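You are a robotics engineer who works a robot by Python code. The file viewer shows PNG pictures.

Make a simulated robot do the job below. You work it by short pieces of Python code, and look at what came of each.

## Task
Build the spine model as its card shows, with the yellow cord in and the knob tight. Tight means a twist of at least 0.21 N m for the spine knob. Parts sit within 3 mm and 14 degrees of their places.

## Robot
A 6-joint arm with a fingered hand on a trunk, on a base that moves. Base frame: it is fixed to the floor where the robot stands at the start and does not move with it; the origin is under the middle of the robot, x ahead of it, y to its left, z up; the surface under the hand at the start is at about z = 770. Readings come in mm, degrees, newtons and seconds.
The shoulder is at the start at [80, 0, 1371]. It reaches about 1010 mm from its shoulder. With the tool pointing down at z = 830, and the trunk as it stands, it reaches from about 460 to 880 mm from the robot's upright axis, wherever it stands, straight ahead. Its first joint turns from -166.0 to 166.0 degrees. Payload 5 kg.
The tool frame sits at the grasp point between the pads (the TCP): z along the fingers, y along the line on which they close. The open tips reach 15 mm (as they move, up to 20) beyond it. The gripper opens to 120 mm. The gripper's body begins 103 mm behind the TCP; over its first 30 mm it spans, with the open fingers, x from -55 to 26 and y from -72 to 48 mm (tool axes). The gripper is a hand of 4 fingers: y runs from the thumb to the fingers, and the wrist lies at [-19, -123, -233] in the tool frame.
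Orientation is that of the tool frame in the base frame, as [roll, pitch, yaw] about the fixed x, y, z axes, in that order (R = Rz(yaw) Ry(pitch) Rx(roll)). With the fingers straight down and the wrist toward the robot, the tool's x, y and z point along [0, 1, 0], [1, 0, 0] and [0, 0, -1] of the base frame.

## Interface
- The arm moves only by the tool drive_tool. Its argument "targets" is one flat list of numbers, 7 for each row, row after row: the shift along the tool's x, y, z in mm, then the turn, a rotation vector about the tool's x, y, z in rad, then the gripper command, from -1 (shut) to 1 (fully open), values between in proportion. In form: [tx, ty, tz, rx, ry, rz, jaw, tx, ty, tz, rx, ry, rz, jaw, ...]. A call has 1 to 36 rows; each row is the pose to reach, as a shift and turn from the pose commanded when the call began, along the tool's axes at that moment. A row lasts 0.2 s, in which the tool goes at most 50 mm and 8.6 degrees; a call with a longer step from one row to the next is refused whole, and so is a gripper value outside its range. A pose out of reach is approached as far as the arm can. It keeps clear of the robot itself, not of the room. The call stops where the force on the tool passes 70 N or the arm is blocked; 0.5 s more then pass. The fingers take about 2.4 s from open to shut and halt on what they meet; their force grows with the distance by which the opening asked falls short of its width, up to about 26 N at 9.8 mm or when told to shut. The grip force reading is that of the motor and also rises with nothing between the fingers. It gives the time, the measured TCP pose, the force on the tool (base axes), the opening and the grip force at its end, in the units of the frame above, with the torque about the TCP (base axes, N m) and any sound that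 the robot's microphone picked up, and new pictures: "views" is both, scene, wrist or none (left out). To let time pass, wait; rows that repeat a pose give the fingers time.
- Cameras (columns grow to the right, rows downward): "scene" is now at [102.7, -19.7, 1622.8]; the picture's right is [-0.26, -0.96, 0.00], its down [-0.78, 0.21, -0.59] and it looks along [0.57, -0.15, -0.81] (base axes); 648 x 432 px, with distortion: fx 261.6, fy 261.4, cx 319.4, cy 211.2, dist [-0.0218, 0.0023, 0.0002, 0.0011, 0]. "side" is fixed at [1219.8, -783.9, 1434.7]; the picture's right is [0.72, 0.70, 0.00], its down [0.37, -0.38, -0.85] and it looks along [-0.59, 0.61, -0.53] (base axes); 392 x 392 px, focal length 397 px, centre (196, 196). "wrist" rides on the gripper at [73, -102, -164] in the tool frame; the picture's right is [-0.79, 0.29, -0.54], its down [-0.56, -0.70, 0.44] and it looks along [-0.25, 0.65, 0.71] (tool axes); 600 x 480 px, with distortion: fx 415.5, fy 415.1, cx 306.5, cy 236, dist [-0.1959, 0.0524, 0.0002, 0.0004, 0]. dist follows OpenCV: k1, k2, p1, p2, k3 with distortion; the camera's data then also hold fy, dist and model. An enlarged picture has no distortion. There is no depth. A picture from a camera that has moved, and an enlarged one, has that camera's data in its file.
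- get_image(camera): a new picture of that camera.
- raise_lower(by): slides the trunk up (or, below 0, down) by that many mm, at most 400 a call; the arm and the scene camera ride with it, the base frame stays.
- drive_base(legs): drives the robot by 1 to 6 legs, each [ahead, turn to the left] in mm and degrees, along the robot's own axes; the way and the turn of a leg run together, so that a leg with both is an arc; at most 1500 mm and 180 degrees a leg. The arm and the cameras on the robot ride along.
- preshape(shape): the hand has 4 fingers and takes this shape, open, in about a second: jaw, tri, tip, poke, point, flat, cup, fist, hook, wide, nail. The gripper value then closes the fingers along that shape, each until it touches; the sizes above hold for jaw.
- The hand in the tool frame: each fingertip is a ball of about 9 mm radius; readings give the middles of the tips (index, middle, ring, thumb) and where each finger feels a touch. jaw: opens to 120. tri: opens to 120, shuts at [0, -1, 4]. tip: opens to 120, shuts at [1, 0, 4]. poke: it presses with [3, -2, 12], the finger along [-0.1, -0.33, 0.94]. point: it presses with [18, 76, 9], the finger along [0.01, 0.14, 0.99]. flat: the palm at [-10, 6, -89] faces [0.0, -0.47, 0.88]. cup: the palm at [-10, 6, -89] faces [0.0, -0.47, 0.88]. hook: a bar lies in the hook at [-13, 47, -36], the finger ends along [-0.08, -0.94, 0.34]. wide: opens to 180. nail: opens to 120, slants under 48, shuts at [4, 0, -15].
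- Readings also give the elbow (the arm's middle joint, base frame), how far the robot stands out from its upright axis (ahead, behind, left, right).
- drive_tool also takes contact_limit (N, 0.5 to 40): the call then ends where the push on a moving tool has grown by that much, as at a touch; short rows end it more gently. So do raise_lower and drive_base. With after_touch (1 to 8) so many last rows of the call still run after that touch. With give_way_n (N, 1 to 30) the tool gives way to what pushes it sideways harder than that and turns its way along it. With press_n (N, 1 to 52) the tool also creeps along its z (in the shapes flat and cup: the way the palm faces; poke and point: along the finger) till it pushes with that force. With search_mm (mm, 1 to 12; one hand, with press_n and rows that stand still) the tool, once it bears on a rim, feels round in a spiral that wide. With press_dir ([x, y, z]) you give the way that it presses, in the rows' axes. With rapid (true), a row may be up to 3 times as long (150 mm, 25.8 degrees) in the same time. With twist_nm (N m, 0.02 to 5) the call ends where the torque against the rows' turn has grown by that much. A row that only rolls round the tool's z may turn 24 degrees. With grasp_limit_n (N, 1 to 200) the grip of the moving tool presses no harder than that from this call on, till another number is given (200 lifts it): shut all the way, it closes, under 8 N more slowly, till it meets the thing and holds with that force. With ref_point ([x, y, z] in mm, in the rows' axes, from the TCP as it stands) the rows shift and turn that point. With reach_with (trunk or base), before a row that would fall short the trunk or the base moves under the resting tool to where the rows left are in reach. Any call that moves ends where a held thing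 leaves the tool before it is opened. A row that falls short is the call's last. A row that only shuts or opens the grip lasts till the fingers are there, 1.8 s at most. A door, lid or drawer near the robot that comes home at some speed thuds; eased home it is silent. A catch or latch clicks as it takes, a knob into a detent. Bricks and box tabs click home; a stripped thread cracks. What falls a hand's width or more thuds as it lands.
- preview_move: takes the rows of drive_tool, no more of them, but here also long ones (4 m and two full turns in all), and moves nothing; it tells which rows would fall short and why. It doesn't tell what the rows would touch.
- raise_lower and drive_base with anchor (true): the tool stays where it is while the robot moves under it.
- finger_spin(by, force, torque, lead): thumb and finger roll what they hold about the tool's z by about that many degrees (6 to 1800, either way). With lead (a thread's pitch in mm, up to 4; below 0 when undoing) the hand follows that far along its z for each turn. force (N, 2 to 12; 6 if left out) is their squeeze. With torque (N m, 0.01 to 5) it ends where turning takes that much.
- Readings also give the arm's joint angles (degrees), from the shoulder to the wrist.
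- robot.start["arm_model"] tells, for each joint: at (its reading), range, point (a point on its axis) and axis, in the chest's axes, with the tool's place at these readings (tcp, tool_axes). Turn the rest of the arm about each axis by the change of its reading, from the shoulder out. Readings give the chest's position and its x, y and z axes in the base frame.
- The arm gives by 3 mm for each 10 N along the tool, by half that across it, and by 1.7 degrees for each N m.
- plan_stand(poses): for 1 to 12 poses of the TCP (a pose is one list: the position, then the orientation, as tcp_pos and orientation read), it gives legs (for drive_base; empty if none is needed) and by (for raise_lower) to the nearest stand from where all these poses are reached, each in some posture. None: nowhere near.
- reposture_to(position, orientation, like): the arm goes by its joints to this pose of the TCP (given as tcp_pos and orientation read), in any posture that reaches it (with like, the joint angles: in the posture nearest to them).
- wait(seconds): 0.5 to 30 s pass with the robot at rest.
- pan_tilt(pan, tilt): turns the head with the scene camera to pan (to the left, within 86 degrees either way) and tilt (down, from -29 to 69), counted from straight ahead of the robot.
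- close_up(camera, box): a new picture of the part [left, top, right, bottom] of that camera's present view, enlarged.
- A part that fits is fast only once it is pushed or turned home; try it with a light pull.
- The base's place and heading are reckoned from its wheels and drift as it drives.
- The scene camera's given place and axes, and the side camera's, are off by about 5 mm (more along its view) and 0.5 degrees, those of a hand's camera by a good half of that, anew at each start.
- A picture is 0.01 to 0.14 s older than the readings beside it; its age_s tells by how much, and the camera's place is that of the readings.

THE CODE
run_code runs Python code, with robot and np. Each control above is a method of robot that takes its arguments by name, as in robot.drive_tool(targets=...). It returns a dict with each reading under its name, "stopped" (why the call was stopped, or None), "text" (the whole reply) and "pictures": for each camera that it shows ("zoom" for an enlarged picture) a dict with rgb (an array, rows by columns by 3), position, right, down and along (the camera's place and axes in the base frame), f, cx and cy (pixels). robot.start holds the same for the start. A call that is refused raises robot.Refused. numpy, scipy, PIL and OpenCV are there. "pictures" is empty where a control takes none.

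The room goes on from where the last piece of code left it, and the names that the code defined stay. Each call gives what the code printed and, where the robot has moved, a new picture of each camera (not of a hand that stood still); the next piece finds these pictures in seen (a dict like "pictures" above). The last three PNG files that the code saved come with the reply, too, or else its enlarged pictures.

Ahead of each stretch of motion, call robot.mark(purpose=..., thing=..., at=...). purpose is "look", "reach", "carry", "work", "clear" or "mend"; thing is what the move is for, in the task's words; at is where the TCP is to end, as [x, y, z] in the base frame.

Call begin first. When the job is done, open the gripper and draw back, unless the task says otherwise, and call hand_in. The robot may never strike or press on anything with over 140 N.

Request:
begin()

```text
The code runs in /workdir/runs/start0.
time_s: 0.0
tcp_pos: [689.8, 187.5, 1090.7]
orientation: [-179.9, 0.0, 89.9]
contact_force: [-0.2, 0.5, -0.4]
ft_torque: [0.0, 0.01, 0.01]
width: 119.6
gripper_force: 0.1
shape: jaw
fingertips: [[7.4, 67.9, 4.1], [-14.1, 68.9, 4.7], [-36.2, 70.2, -0.2], [0.2, -68.7, 1.4]]
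joint angles: [-19.0, 38.0, 0.0, 105.4, -11.8, -107.6, 11.7]
elbow: [344.6, 91.0, 1075.3]
trunk travel left (down, up): [-650.0, 190.0]
robot x, y, heading: [-1.1, -3.9, 0.1]
stands out: [782.0, 296.0, 338.0, 338.0]
chest position: [-0.5, -0.7, 1370.7]
chest axes: [[1.0, 0.0, -0.0001], [0.0, 1.0, -0.0001], [0.0001, 0.0001, 1.0]]
head pan, tilt: [-15.3, 54.0]
at 0 s; pictures: scene, wrist, side
```

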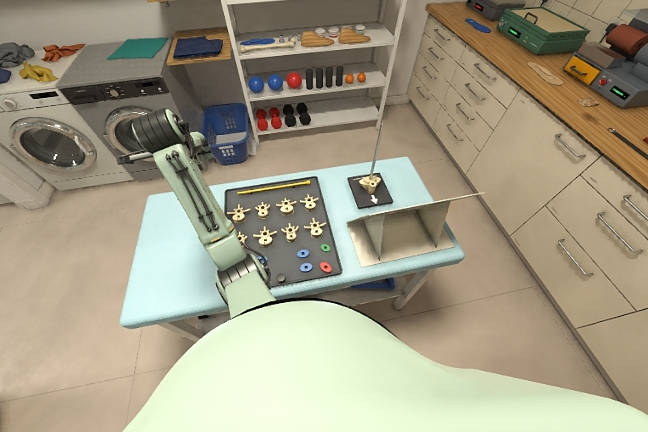

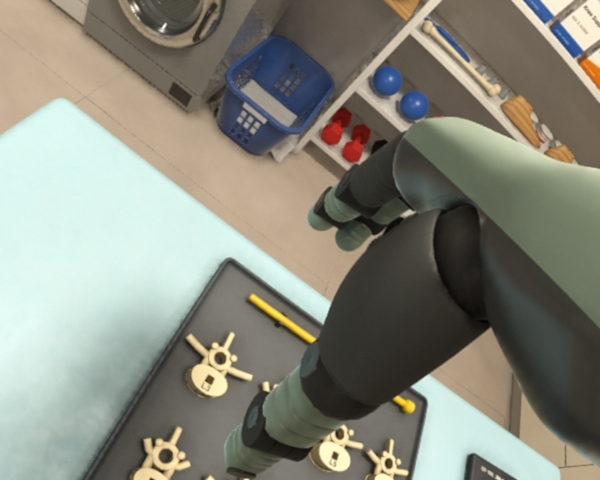

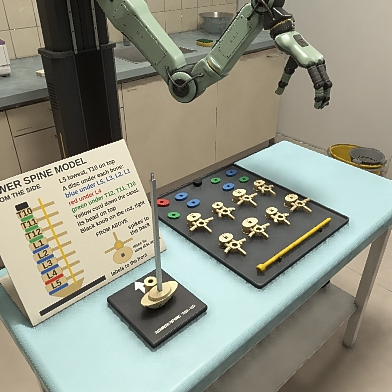

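```python
from PIL import Image
import cv2, json
print(robot.start.keys())
print(robot.start['arm_model'])
def save(pic,name,scale=1):
    im=Image.fromarray(pic['rgb'])
    if scale!=1: im=im.resize((int(im.width*scale),int(im.height*scale)),Image.LANCZOS)
    im.save(name)
r=robot.close_up(camera='side',box=[0,140,175,330])
print(r['text'])
z=r['pictures']['zoom']; print({k:v for k,v in z.items() if k!='rgb'}, z['rgb'].shape)
save(z,'card.png')
r=robot.close_up(camera='side',box=[150,160,350,290]); save(r['pictures']['zoom'],'tray_side.png')
r=robot.close_up(camera='scene',box=[215,165,350,295]); save(r['pictures']['zoom'],'tray_scene.png')
```

```text
dict_keys(['stopped', 'text', 'time_s', 'tcp_pos', 'orientation', 'contact_force', 'ft_torque', 'width', 'gripper_force', 'shape', 'fingertips', 'joint angles', 'elbow', 'trunk travel left (down, up)', 'robot x, y, heading', 'stands out', 'chest position', 'chest axes', 'head pan, tilt', 'pictures', 'arm_model'])
{'at': [-18.98, 38.0, 0.0, 105.44, -11.83, -107.6, 11.73], 'range': [[-164.0, 164.0], [-66.0, 124.0], [0.0, 0.0], [2.0, 147.0], [-164.0, 164.0], [-115.0, 115.0], [-172.0, 172.0]], 'point': [[79.9, -0.1, 105.1], [79.9, -0.1, 0.1], [151.0, 24.4, -96.2], [345.8, 91.4, -296.9], [436.4, 122.5, -232.6], [566.6, 167.3, -46.9], [608.7, 167.3, -102.8]], 'axis': [[0.0001, 0.0001, -1.0], [0.3252, -0.9456, 0.0], [0.0, 0.0, 0.0], [0.3252, -0.9456, 0.0], [0.5632, 0.1937, 0.8033], [0.1626, -0.9791, 0.1221], [0.6019, 0.0004, -0.7986]], 'slides': [False, False, False, False, False, False, False], 'tcp': [689.6, 186.8, -279.9], 'tool_axes': [[-0.0002, 1.0, 0.0003], [1.0, 0.0002, 0.0001], [0.0001, 0.0003, -1.0]]}
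2.06 times; it has an f, cx and cy of its own
{'position': array([1219.8, -783.9, 1434.7]), 'right': array([0.7181, 0.696 , 0.    ]), 'down': array([ 0.3678, -0.3795, -0.8489]), 'along': array([-0.5908,  0.6096, -0.5285]), 'f': 820.0, 'cx': 404.4, 'cy': 115.5, 'age_s': 0.088} (392, 392, 3)
at 0 s; pictures: card.png, tray_side.png, tray_scene.png
```

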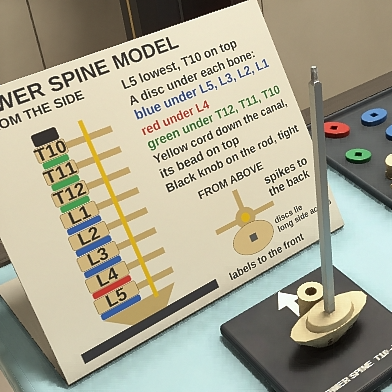

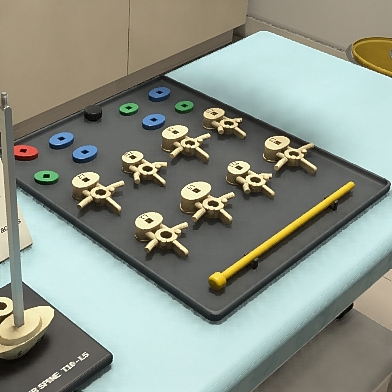

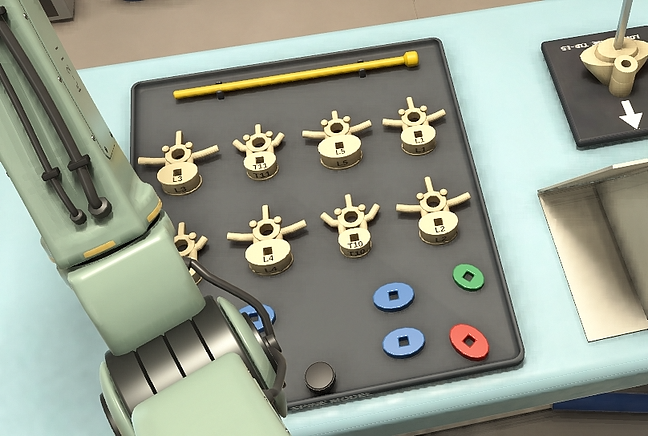

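```python
r=robot.close_up(camera='side',box=[85,195,165,280]); save(r['pictures']['zoom'],'a.png',2)
r=robot.close_up(camera='side',box=[100,255,210,350]); save(r['pictures']['zoom'],'b.png',2)
r=robot.close_up(camera='scene',box=[335,150,415,215]); save(r['pictures']['zoom'],'c.png',1.5)
```

```text
at 0 s; pictures: a.png, b.png, c.png
```

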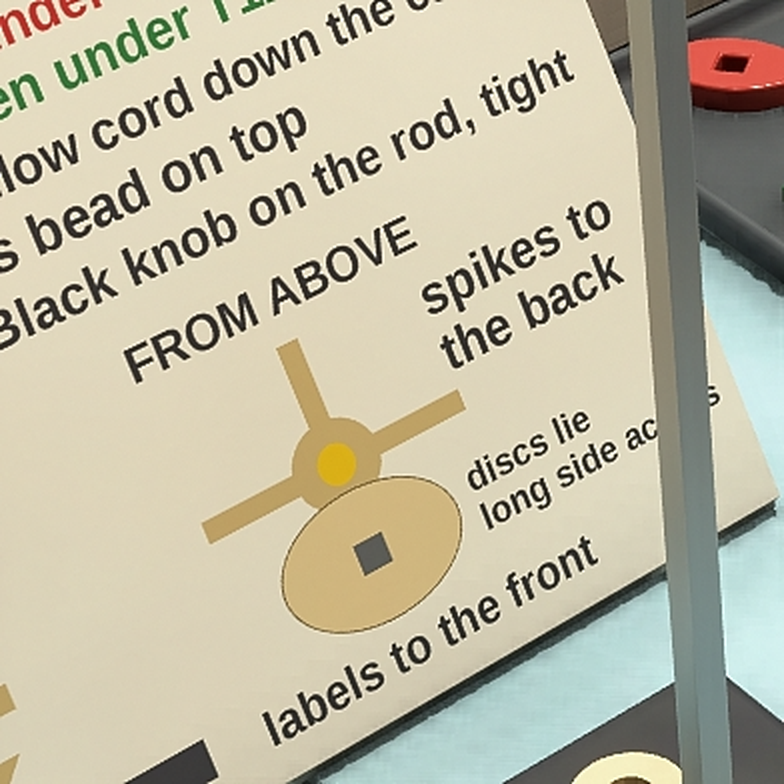

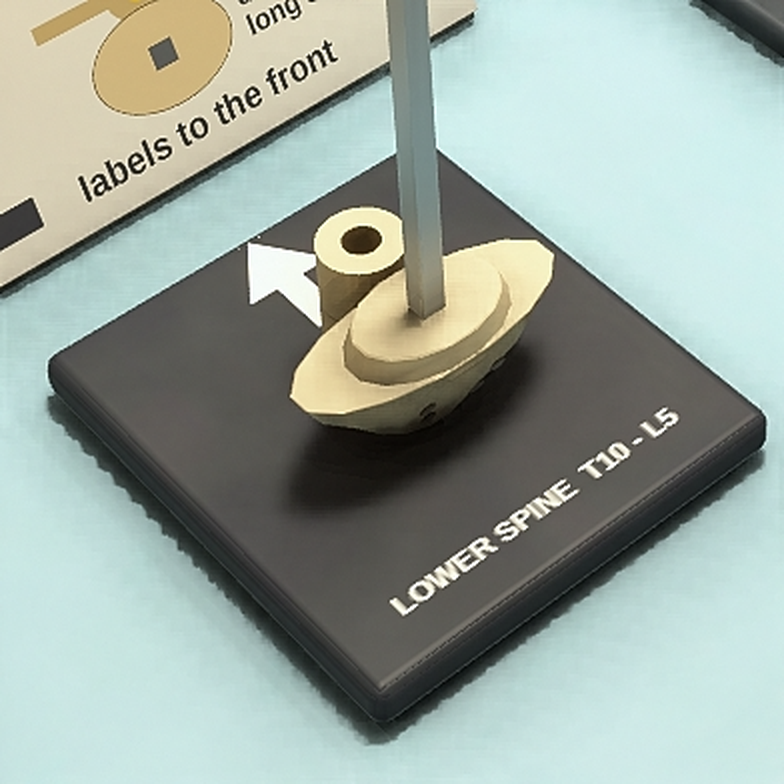

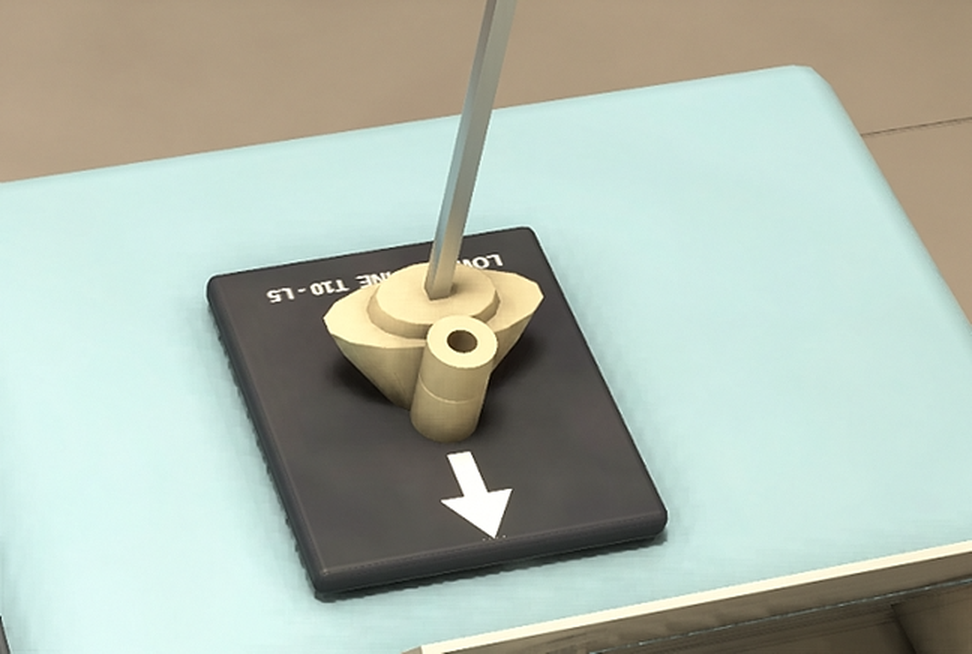

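```python
r=robot.close_up(camera='side',box=[0,150,125,245]); save(r['pictures']['zoom'],'a.png',2.5)
r=robot.close_up(camera='side',box=[122,160,187,225]); save(r['pictures']['zoom'],'b.png',2)
r=robot.close_up(camera='scene',box=[335,100,435,170]); save(r['pictures']['zoom'],'c.png',1.5)
```

```text
at 0 s; pictures: a.png, b.png, c.png
```

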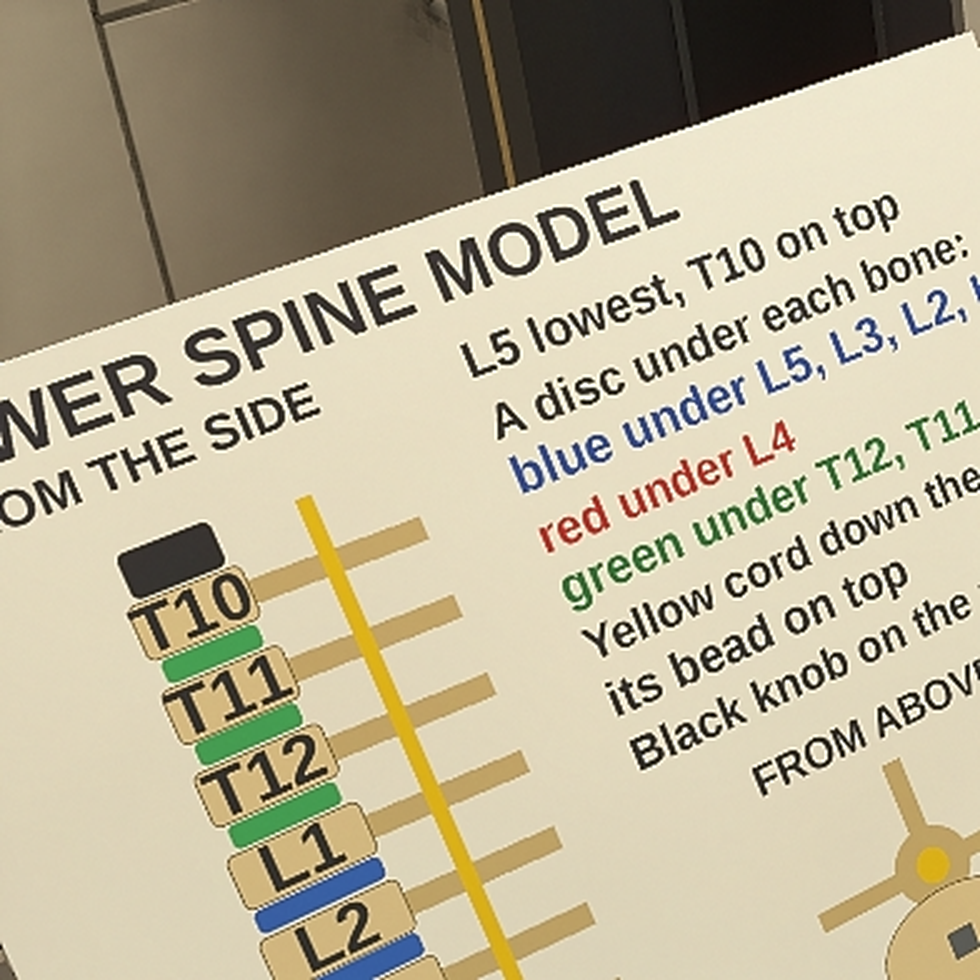

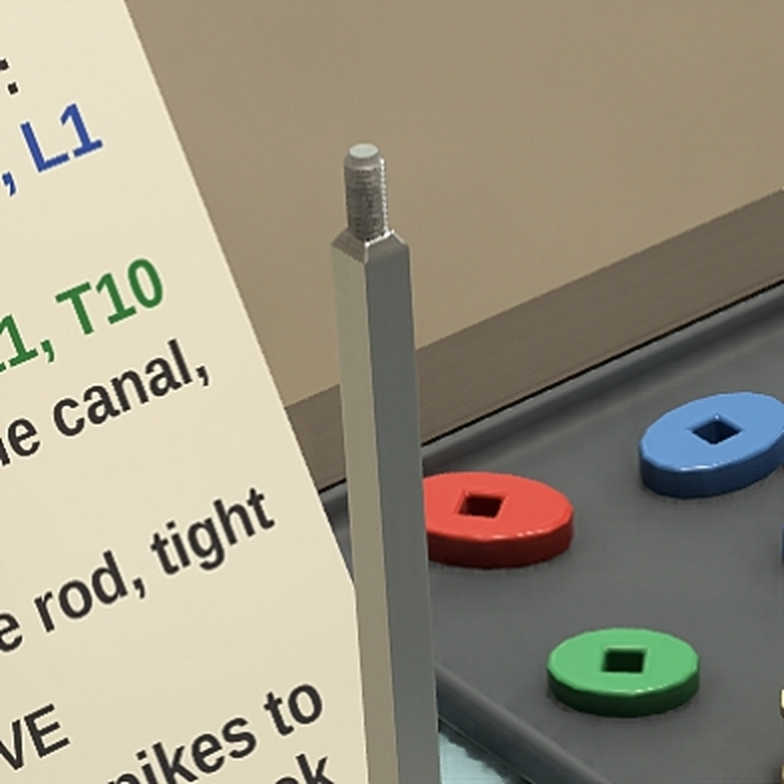

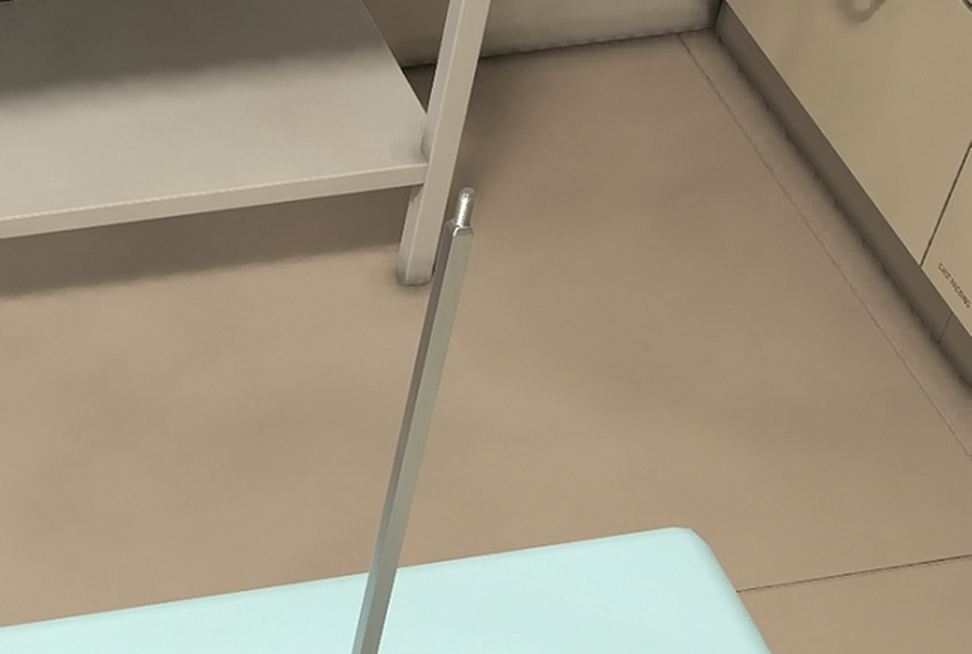

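```python
from scipy.spatial.transform import Rotation as Rot
from scipy.optimize import least_squares
np.set_printoptions(precision=2,suppress=True,linewidth=160)
def ray(pic,u,v):
    if 'dist' in pic and pic['dist'] is not None:
        K=np.array([[pic['f'],0,pic['cx']],[0,pic.get('fy',pic['f']),pic['cy']],[0,0,1.]])
        p=cv2.undistortPoints(np.array([[[u,v]]],float),K,np.array(pic['dist'],float))[0,0]
        x,y=p
    else:
        x=(u-pic['cx'])/pic['f']; y=(v-pic['cy'])/pic['f']
    d=np.array(pic['along'])+x*np.array(pic['right'])+y*np.array(pic['down'])
    return np.array(pic['position'],float),d/np.linalg.norm(d)
def onz(pic,u,v,z):
    o,d=ray(pic,u,v); return o+d*(z-o[2])/d[2]
def proj(pic,P):
    P=np.atleast_2d(P)-np.array(pic['position'])
    X=P@np.array(pic['right']);Y=P@np.array(pic['down']);Z=P@np.array(pic['along'])
    x=X/Z;y=Y/Z
    if 'dist' in pic and pic['dist'] is not None:
        k1,k2,p1,p2,k3=pic['dist']; r2=x*x+y*y; g=1+k1*r2+k2*r2**2+k3*r2**3
        x,y=x*g+2*p1*x*y+p2*(r2+2*x*x), y*g+p1*(r2+2*y*y)+2*p2*x*y
    return np.c_[pic['cx']+pic['f']*x, pic['cy']+pic.get('fy',pic['f'])*y]
def tri(rays):
    A=np.zeros((3,3));b=np.zeros(3)
    for o,d in rays:
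        M=np.eye(3)-np.outer(d,d);A+=M;b+=M@o
    p=np.linalg.solve(A,b)
    return p,[float(np.linalg.norm(np.cross(p-o,d))) for o,d in rays]
def zoom(cam,box): return robot.close_up(camera=cam,box=[int(round(b)) for b in box])['pictures']['zoom']
Z={}
Z['sc_tip']=zoom('scene',[335,100,435,170]); Z['sd_tip']=zoom('side',[122,160,187,225])
Z['sc_base']=zoom('scene',[335,150,415,215]); Z['sd_base']=zoom('side',[100,255,210,350])
for k in Z: print(k,Z[k]['rgb'].shape,Z[k]['f'],Z[k]['cx'],Z[k]['cy'])
print({k:(v if k!='rgb' else v.shape) for k,v in robot.start['pictures']['scene'].items()})
print({k:(v if k!='rgb' else v.shape) for k,v in robot.start['pictures']['wrist'].items()})
print('tip',tri([ray(Z['sc_tip'],468/1.5,191/1.5),ray(Z['sd_tip'],363/2,151/2)]))
print('shoulder',tri([ray(Z['sc_tip'],461/1.5,231/1.5),ray(Z['sd_tip'],370/2,247/2)]))
print('foot',tri([ray(Z['sc_base'],438/1.5,292/1.5),ray(Z['sd_base'],426/2,308/2)]))
print('canal',tri([ray(Z['sc_base'],462/1.5,341/1.5),ray(Z['sd_base'],361/2,240/2)]))
print('arrow',tri([ray(Z['sc_base'],494/1.5,538/1.5),ray(Z['sd_base'],249/2,241/2)]))
Z['sc_t1']=zoom('scene',[270,185,340,250]); save(Z['sc_t1'],'a.png',2)
Z['sc_t2']=zoom('scene',[222,185,292,250]); save(Z['sc_t2'],'b.png',2)
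Z['sc_t3']=zoom('scene',[250,230,345,290]); save(Z['sc_t3'],'c.png',1.5)
```

```text
sc_tip (436, 648, 3) 1610.5 -82.2 690.2
sd_tip (392, 392, 3) 2396.9 446.3 217.1
sc_base (436, 648, 3) 1747.2 -48.3 410.5
sd_base (392, 392, 3) 1416.4 342.1 -183.5
{'position': array([ 102.7,  -19.7, 1622.8]), 'right': array([-0.26, -0.96,  0.  ]), 'down': array([-0.78,  0.21, -0.59]), 'along': array([ 0.57, -0.15, -0.81]), 'f': 261.6, 'cx': 319.4, 'cy': 211.2, 'fy': 261.4, 'dist': array([-0.02,  0.  ,  0.  ,  0.  ,  0.  ]), 'model': 'radial', 'age_s': 0.11, 'rgb': (432, 648, 3)}
{'position': array([ 586.8,  261.9, 1255.3]), 'right': array([ 0.29, -0.79,  0.54]), 'down': array([-0.7 , -0.56, -0.44]), 'along': array([ 0.65, -0.25, -0.71]), 'f': 415.5, 'cx': 306.5, 'cy': 236.0, 'fy': 415.1, 'dist': array([-0.2 ,  0.05,  0.  ,  0.  ,  0.  ]), 'model': 'radial', 'age_s': 0.106, 'rgb': (480, 600, 3)}
tip (array([ 756.03, -411.91, 1114.08]), [0.10119891231008947, 0.10119891231034629])
shoulder (array([ 755.47, -411.91, 1098.33]), [0.538382328125823, 0.5383823281258555])
foot (array([ 755.21, -412.44,  838.09]), [0.7035405204200245, 0.703540520420023])
canal (array([ 724.27, -409.9 ,  842.25]), [0.40679985430955773, 0.4067998543095653])
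arrow (array([ 660.02, -405.57,  795.63]), [0.5366956867540132, 0.5366956867542203])
at 0 s; pictures: a.png, b.png, c.png
```

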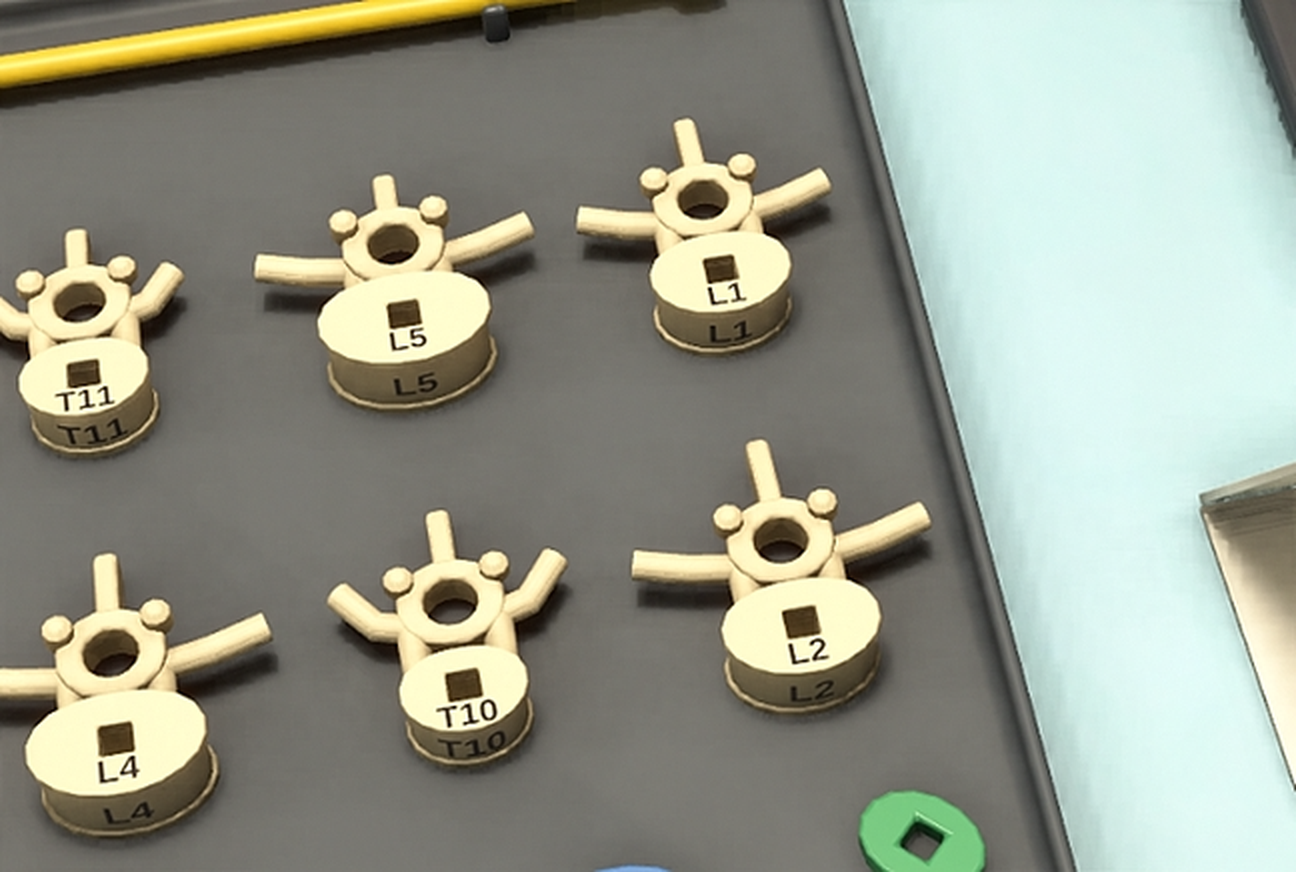

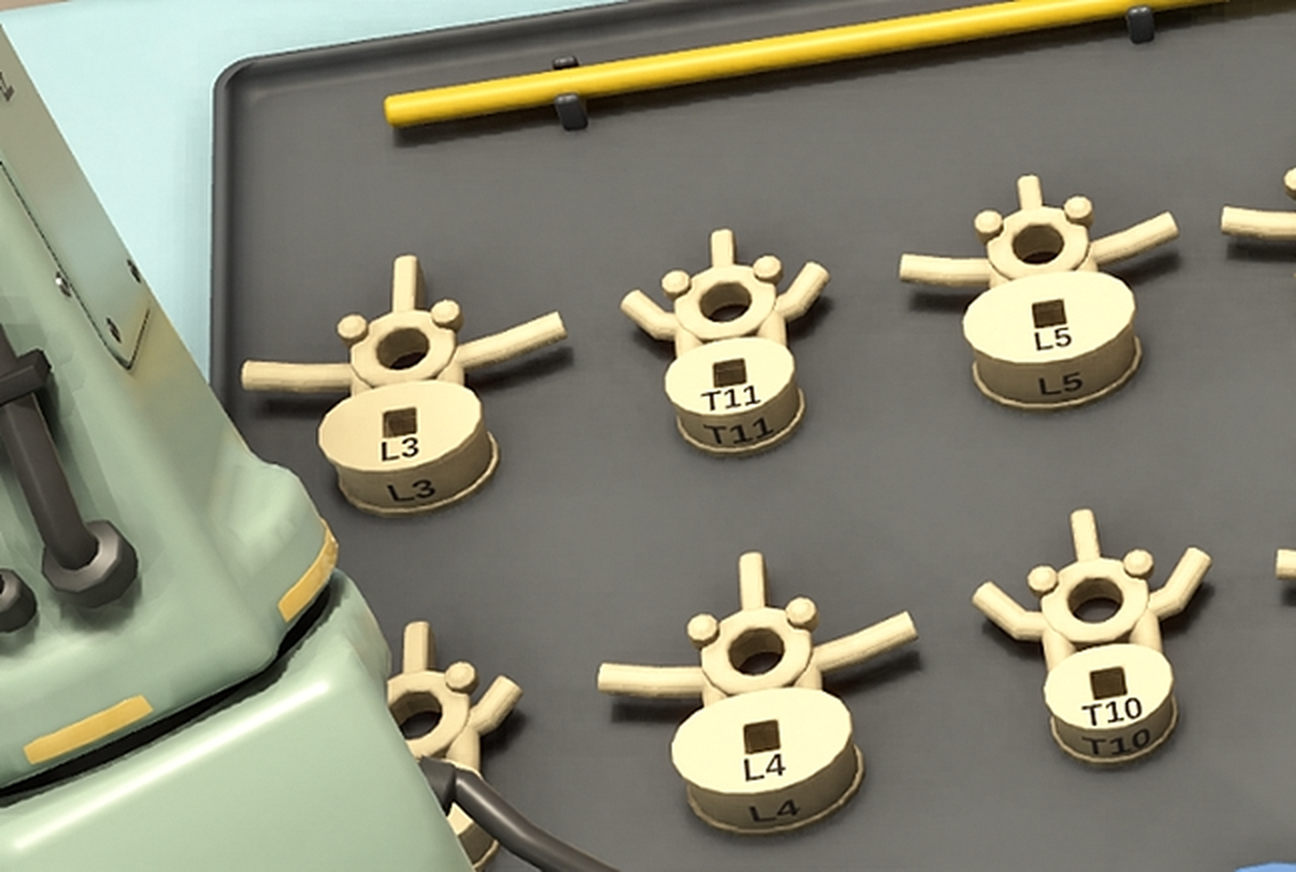

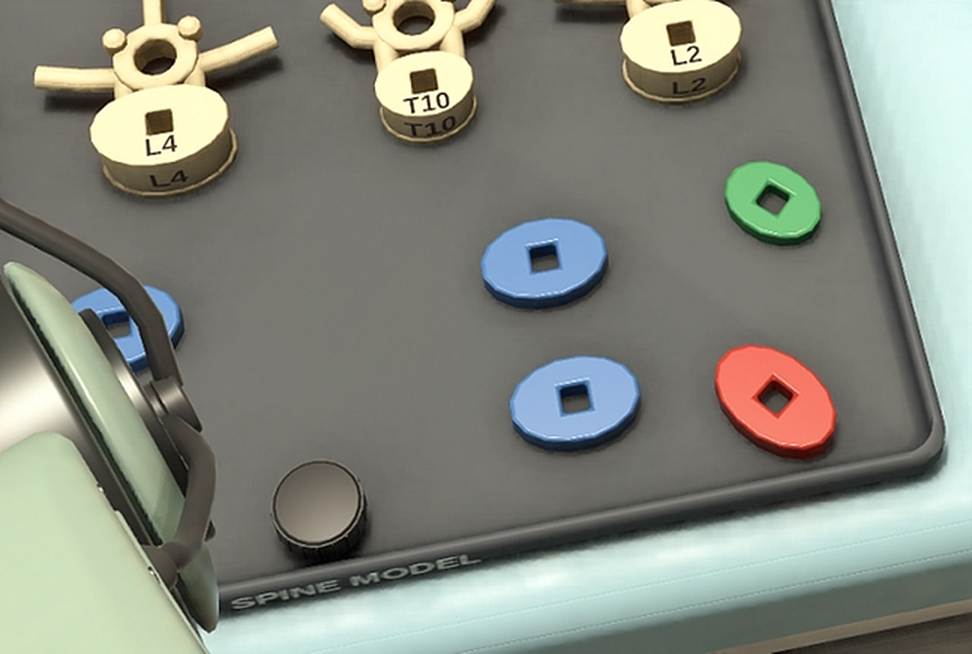

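```python
Z['sd_t1']=zoom('side',[155,170,230,245]); save(Z['sd_t1'],'a.png',3)
Z['sd_t2']=zoom('side',[205,160,280,235]); save(Z['sd_t2'],'b.png',3)
Z['sd_t3']=zoom('side',[210,200,290,280]); save(Z['sd_t3'],'c.png',3)
```

```text
at 0 s; pictures: a.png, b.png, c.png
```

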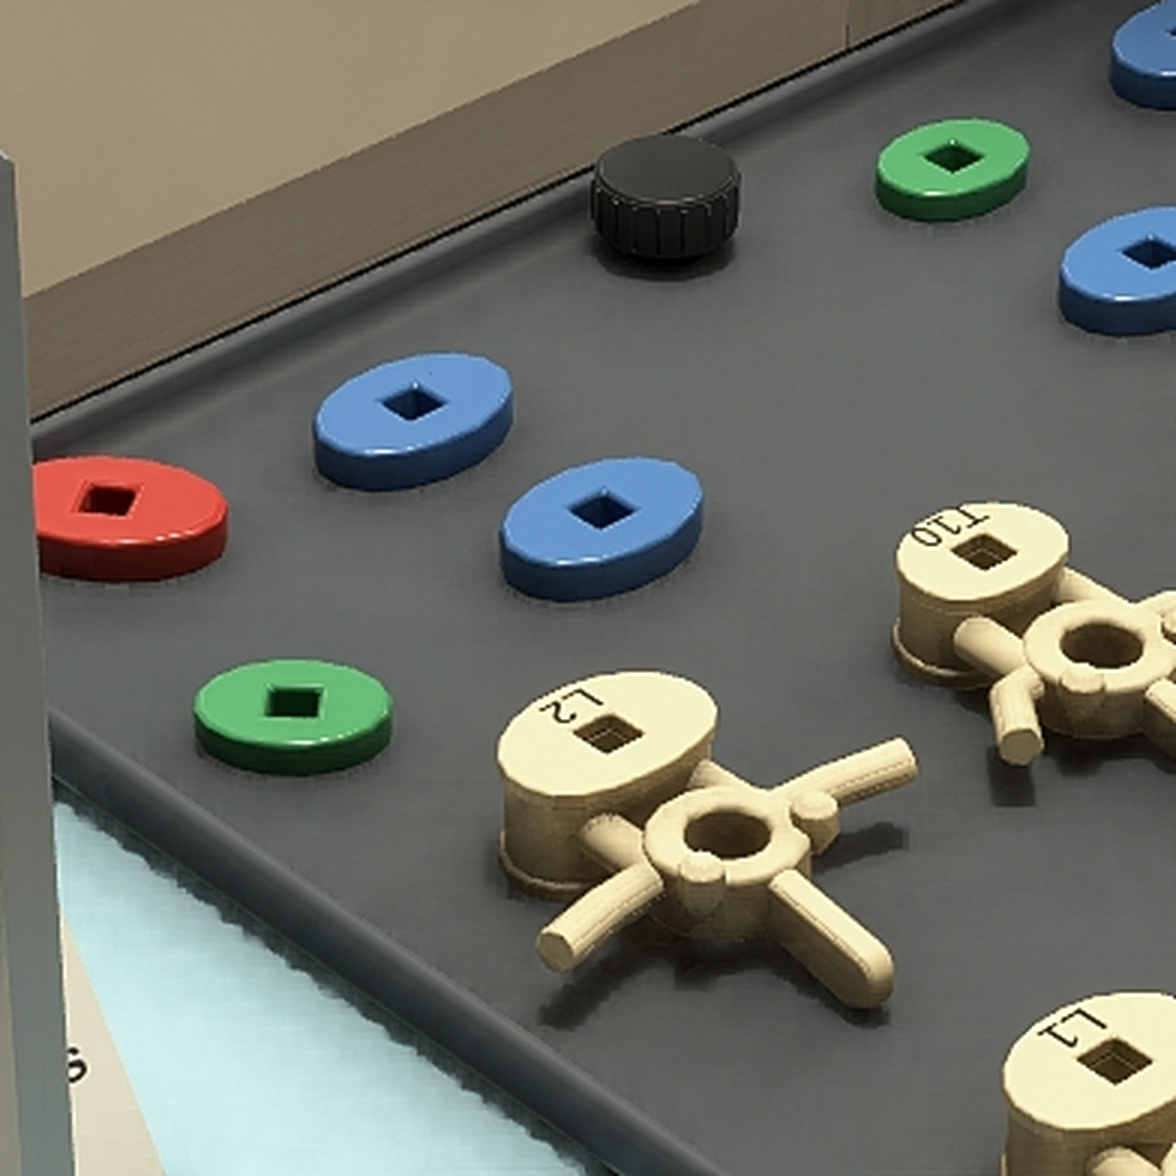

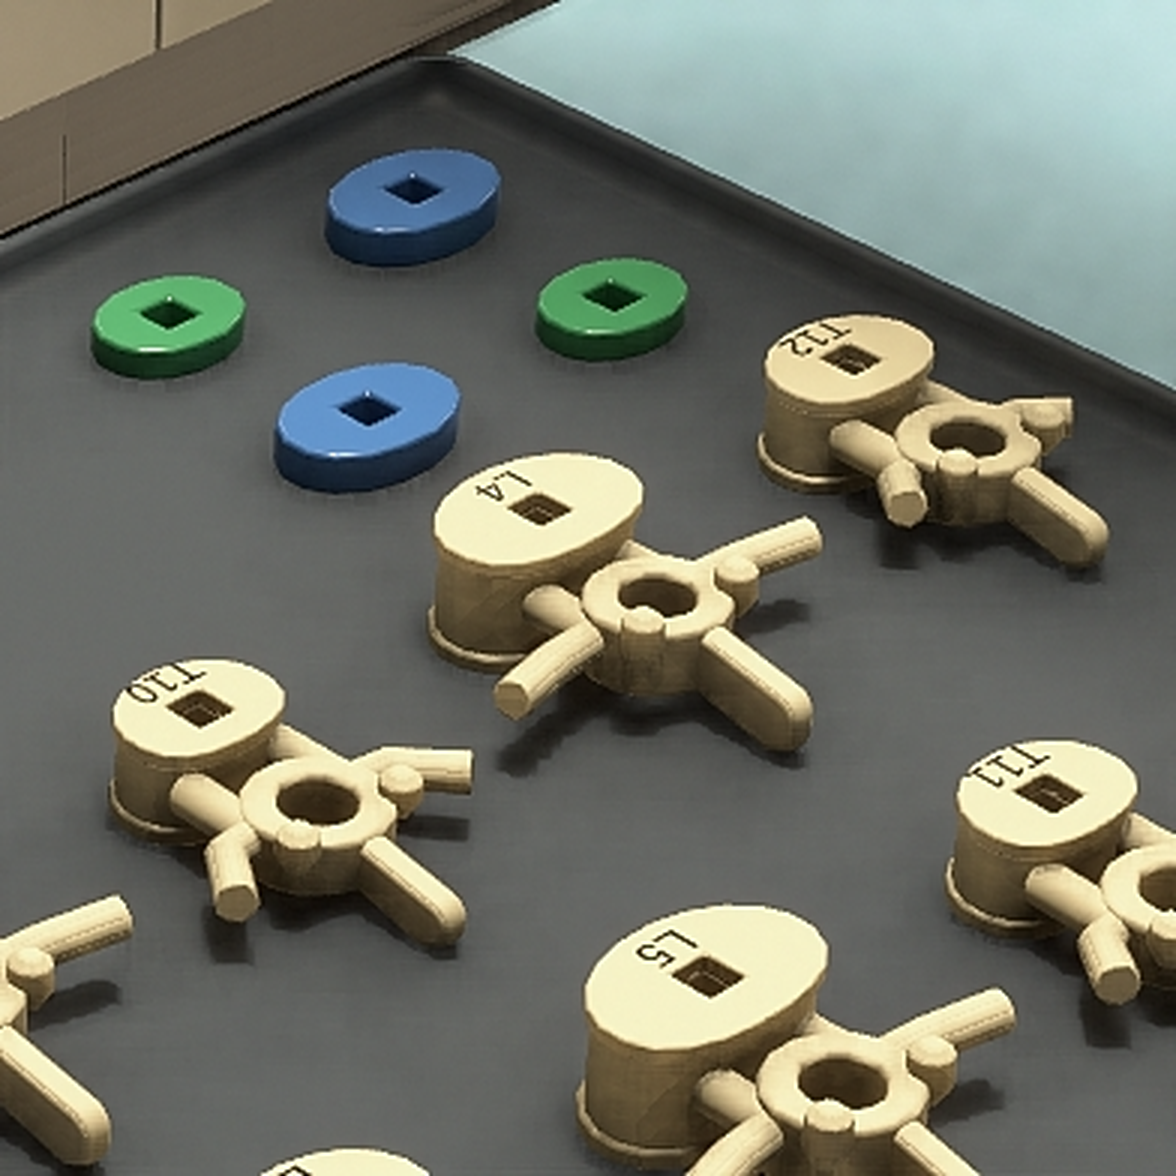

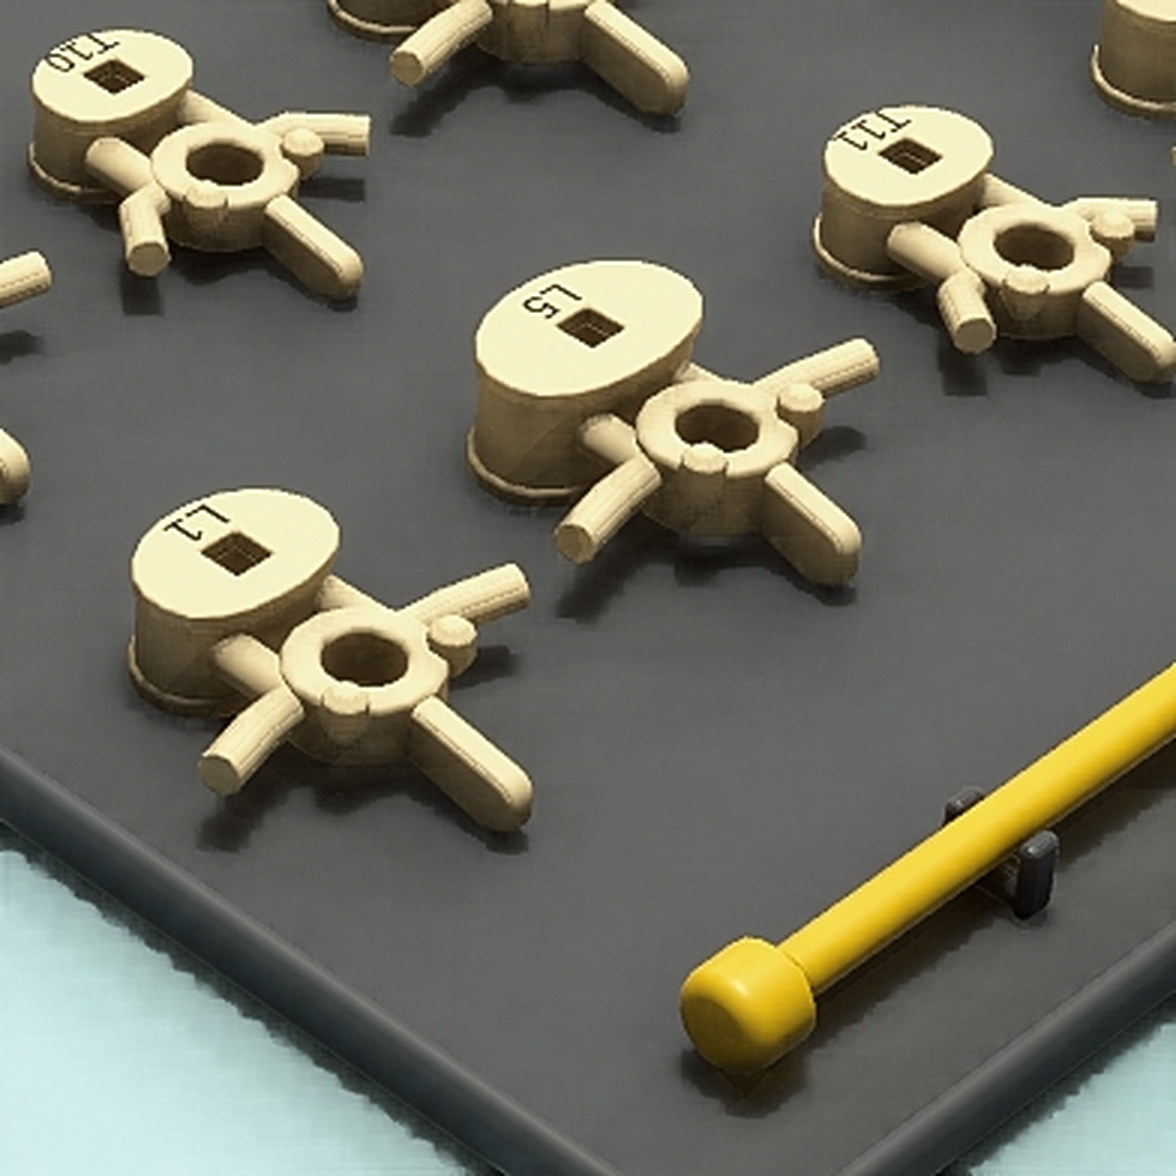

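```python
def T2(a,pa,sa,b,pb,sb):
    return tri([ray(Z[a],(pa[0]+.5)/sa-.5,(pa[1]+.5)/sa-.5),ray(Z[b],(pb[0]+.5)/sb-.5,(pb[1]+.5)/sb-.5)])
M={}
M['L2']=T2('sc_t1',(801,622),2,'sd_t1',(608,734),3)
M['L2c']=T2('sc_t1',(779,541),2,'sd_t1',(727,833),3)
M['L1']=T2('sc_t1',(721,269),2,'sd_t3',(236,553),3)
M['L1c']=T2('sc_t1',(703,199),2,'sd_t3',(364,657),3)
M['L5']=T2('sc_t1',(404,314),2,'sd_t3',(589,328),3)
M['L5c']=T2('sc_t1',(393,243),2,'sd_t3',(716,426),3)
M['T10']=T2('sc_t1',(464,685),2,'sd_t2',(200,708),3)
M['T10c']=T2('sc_t1',(451,600),2,'sd_t2',(318,801),3)
M['T11']=T2('sc_t1',(84,373),2,'sd_t3',(908,156),3)
M['T11c']=T2('sc_t1',(79,302),2,'sd_t3',(1034,246),3)
M['L4']=T2('sc_t1',(116,738),2,'sd_t2',(538,509),3)
M['L4c']=T2('sc_t1',(111,652),2,'sd_t2',(658,597),3)
M['b1']=T2('sc_t3',(544,258),1.5,'sd_t1',(602,510),3)
M['b2']=T2('sc_t3',(575,399),1.5,'sd_t1',(414,403),3)
M['red']=T2('sc_t3',(775,397),1.5,'sd_t1',(109,500),3)
M['g1']=T2('sc_t3',(773,199),1.5,'sd_t1',(295,702),3)
M['knob']=T2('sc_t3',(318,502),1.5,'sd_t1',(665,167),3)
for k,v in M.items(): print(k,v[0],round(v[1][0],2))
def P1(a,p,s,z): return onz(Z[a],(p[0]+.5)/s-.5,(p[1]+.5)/s-.5,z)
zz=M['b1'][0][2]
for n,p in dict(b3=(368,409),b4=(413,188),g2=(168,313),g3=(613,294)).items(): print(n,P1('sd_t2',p,3,zz))
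print('T12',P1('sd_t2',(850,358),3,M['T11'][0][2]+1))
print('L3',P1('sc_t2',(400,422),2,M['L4'][0][2]-1))
# sizes
def D(a,p,q,s,z): return np.linalg.norm(P1(a,p,s,z)-P1(a,q,s,z))
print('L5 w',D('sc_t1',(318,328),(491,304),2,M['L5'][0][2]),'d',D('sc_t1',(402,270),(408,362),2,M['L5'][0][2]),'hole',D('sc_t1',(388,315),(419,311),2,M['L5'][0][2]),'span',D('sc_t1',(255,266),(533,224),2,M['L5'][0][2]-8))
print('T10 w',D('sc_t1',(400,694),(529,676),2,M['T10'][0][2]),'canal',D('sc_t1',(425,603),(477,597),2,M['T10'][0][2]))
print('blue w',D('sc_t3',(482,266),(607,250),1.5,zz),D('sc_t3',(540,219),(548,298),1.5,zz),'hole',D('sc_t3',(528,260),(560,255),1.5,zz))
print('knob',D('sc_t3',(273,505),(363,499),1.5,M['knob'][0][2]))
```

```text
L2 [ 589.13 -141.64  807.09] 0.43
L2c [ 619.49 -143.28  801.75] 0.38
L1 [ 712.82 -150.09  806.43] 0.25
L1c [ 743.42 -152.04  801.61] 0.19
L5 [718.49 -57.29 809.68] 0.42
L5c [749.16 -59.37 804.35] 0.35
T10 [595.32 -49.01 804.77] 0.29
T10c [626.04 -51.21 799.59] 0.27
T11 [724.77  35.15 805.85] 0.46
T11c [755.17  33.48 800.25] 0.26
L4 [600.56  43.44 809.64] 0.53
L4c [631.36  41.5  803.85] 0.26
b1 [522.38 -75.14 793.16] 0.43
b2 [469.12 -73.24 793.18] 0.39
red [ 452.35 -137.72  792.94] 0.46
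g1 [ 524.84 -157.67  790.9 ] 0.2
knob [451.98  15.19 803.19] 0.47
b3 [534.83  71.03 793.16]
b4 [481.04 149.84 793.16]
g2 [479.42  72.25 793.16]
g3 [540.99 143.14 793.16]
T12 [606.07 135.87 806.85]
L3 [730.72 128.11 808.64]
L5 w 50.11551860075567 d 33.371596758577326 hole 8.97545723973881 span 82.68674076624961
T10 w 34.92279516743177 canal 14.27753049288379
blue w 43.22622597053272 30.320349491150235 hole 11.10832637914763
knob 28.77659225370557
at 0 s; pictures: none, as the robot has not moved
```

```python
Z['sc_card']=zoom('scene',[335,160,495,280]); save(Z['sc_card'],'a.png',2)
Z['sd_hand']=zoom('side',[250,0,370,120]); save(Z['sd_hand'],'b.png',2.5)
S0=robot.get_image(camera='side')['pictures']['side']; save(S0,'c.png',3)
C0=robot.get_image(camera='scene')['pictures']['scene']
```

```text
at 0 s; pictures: a.png, b.png, c.png
```

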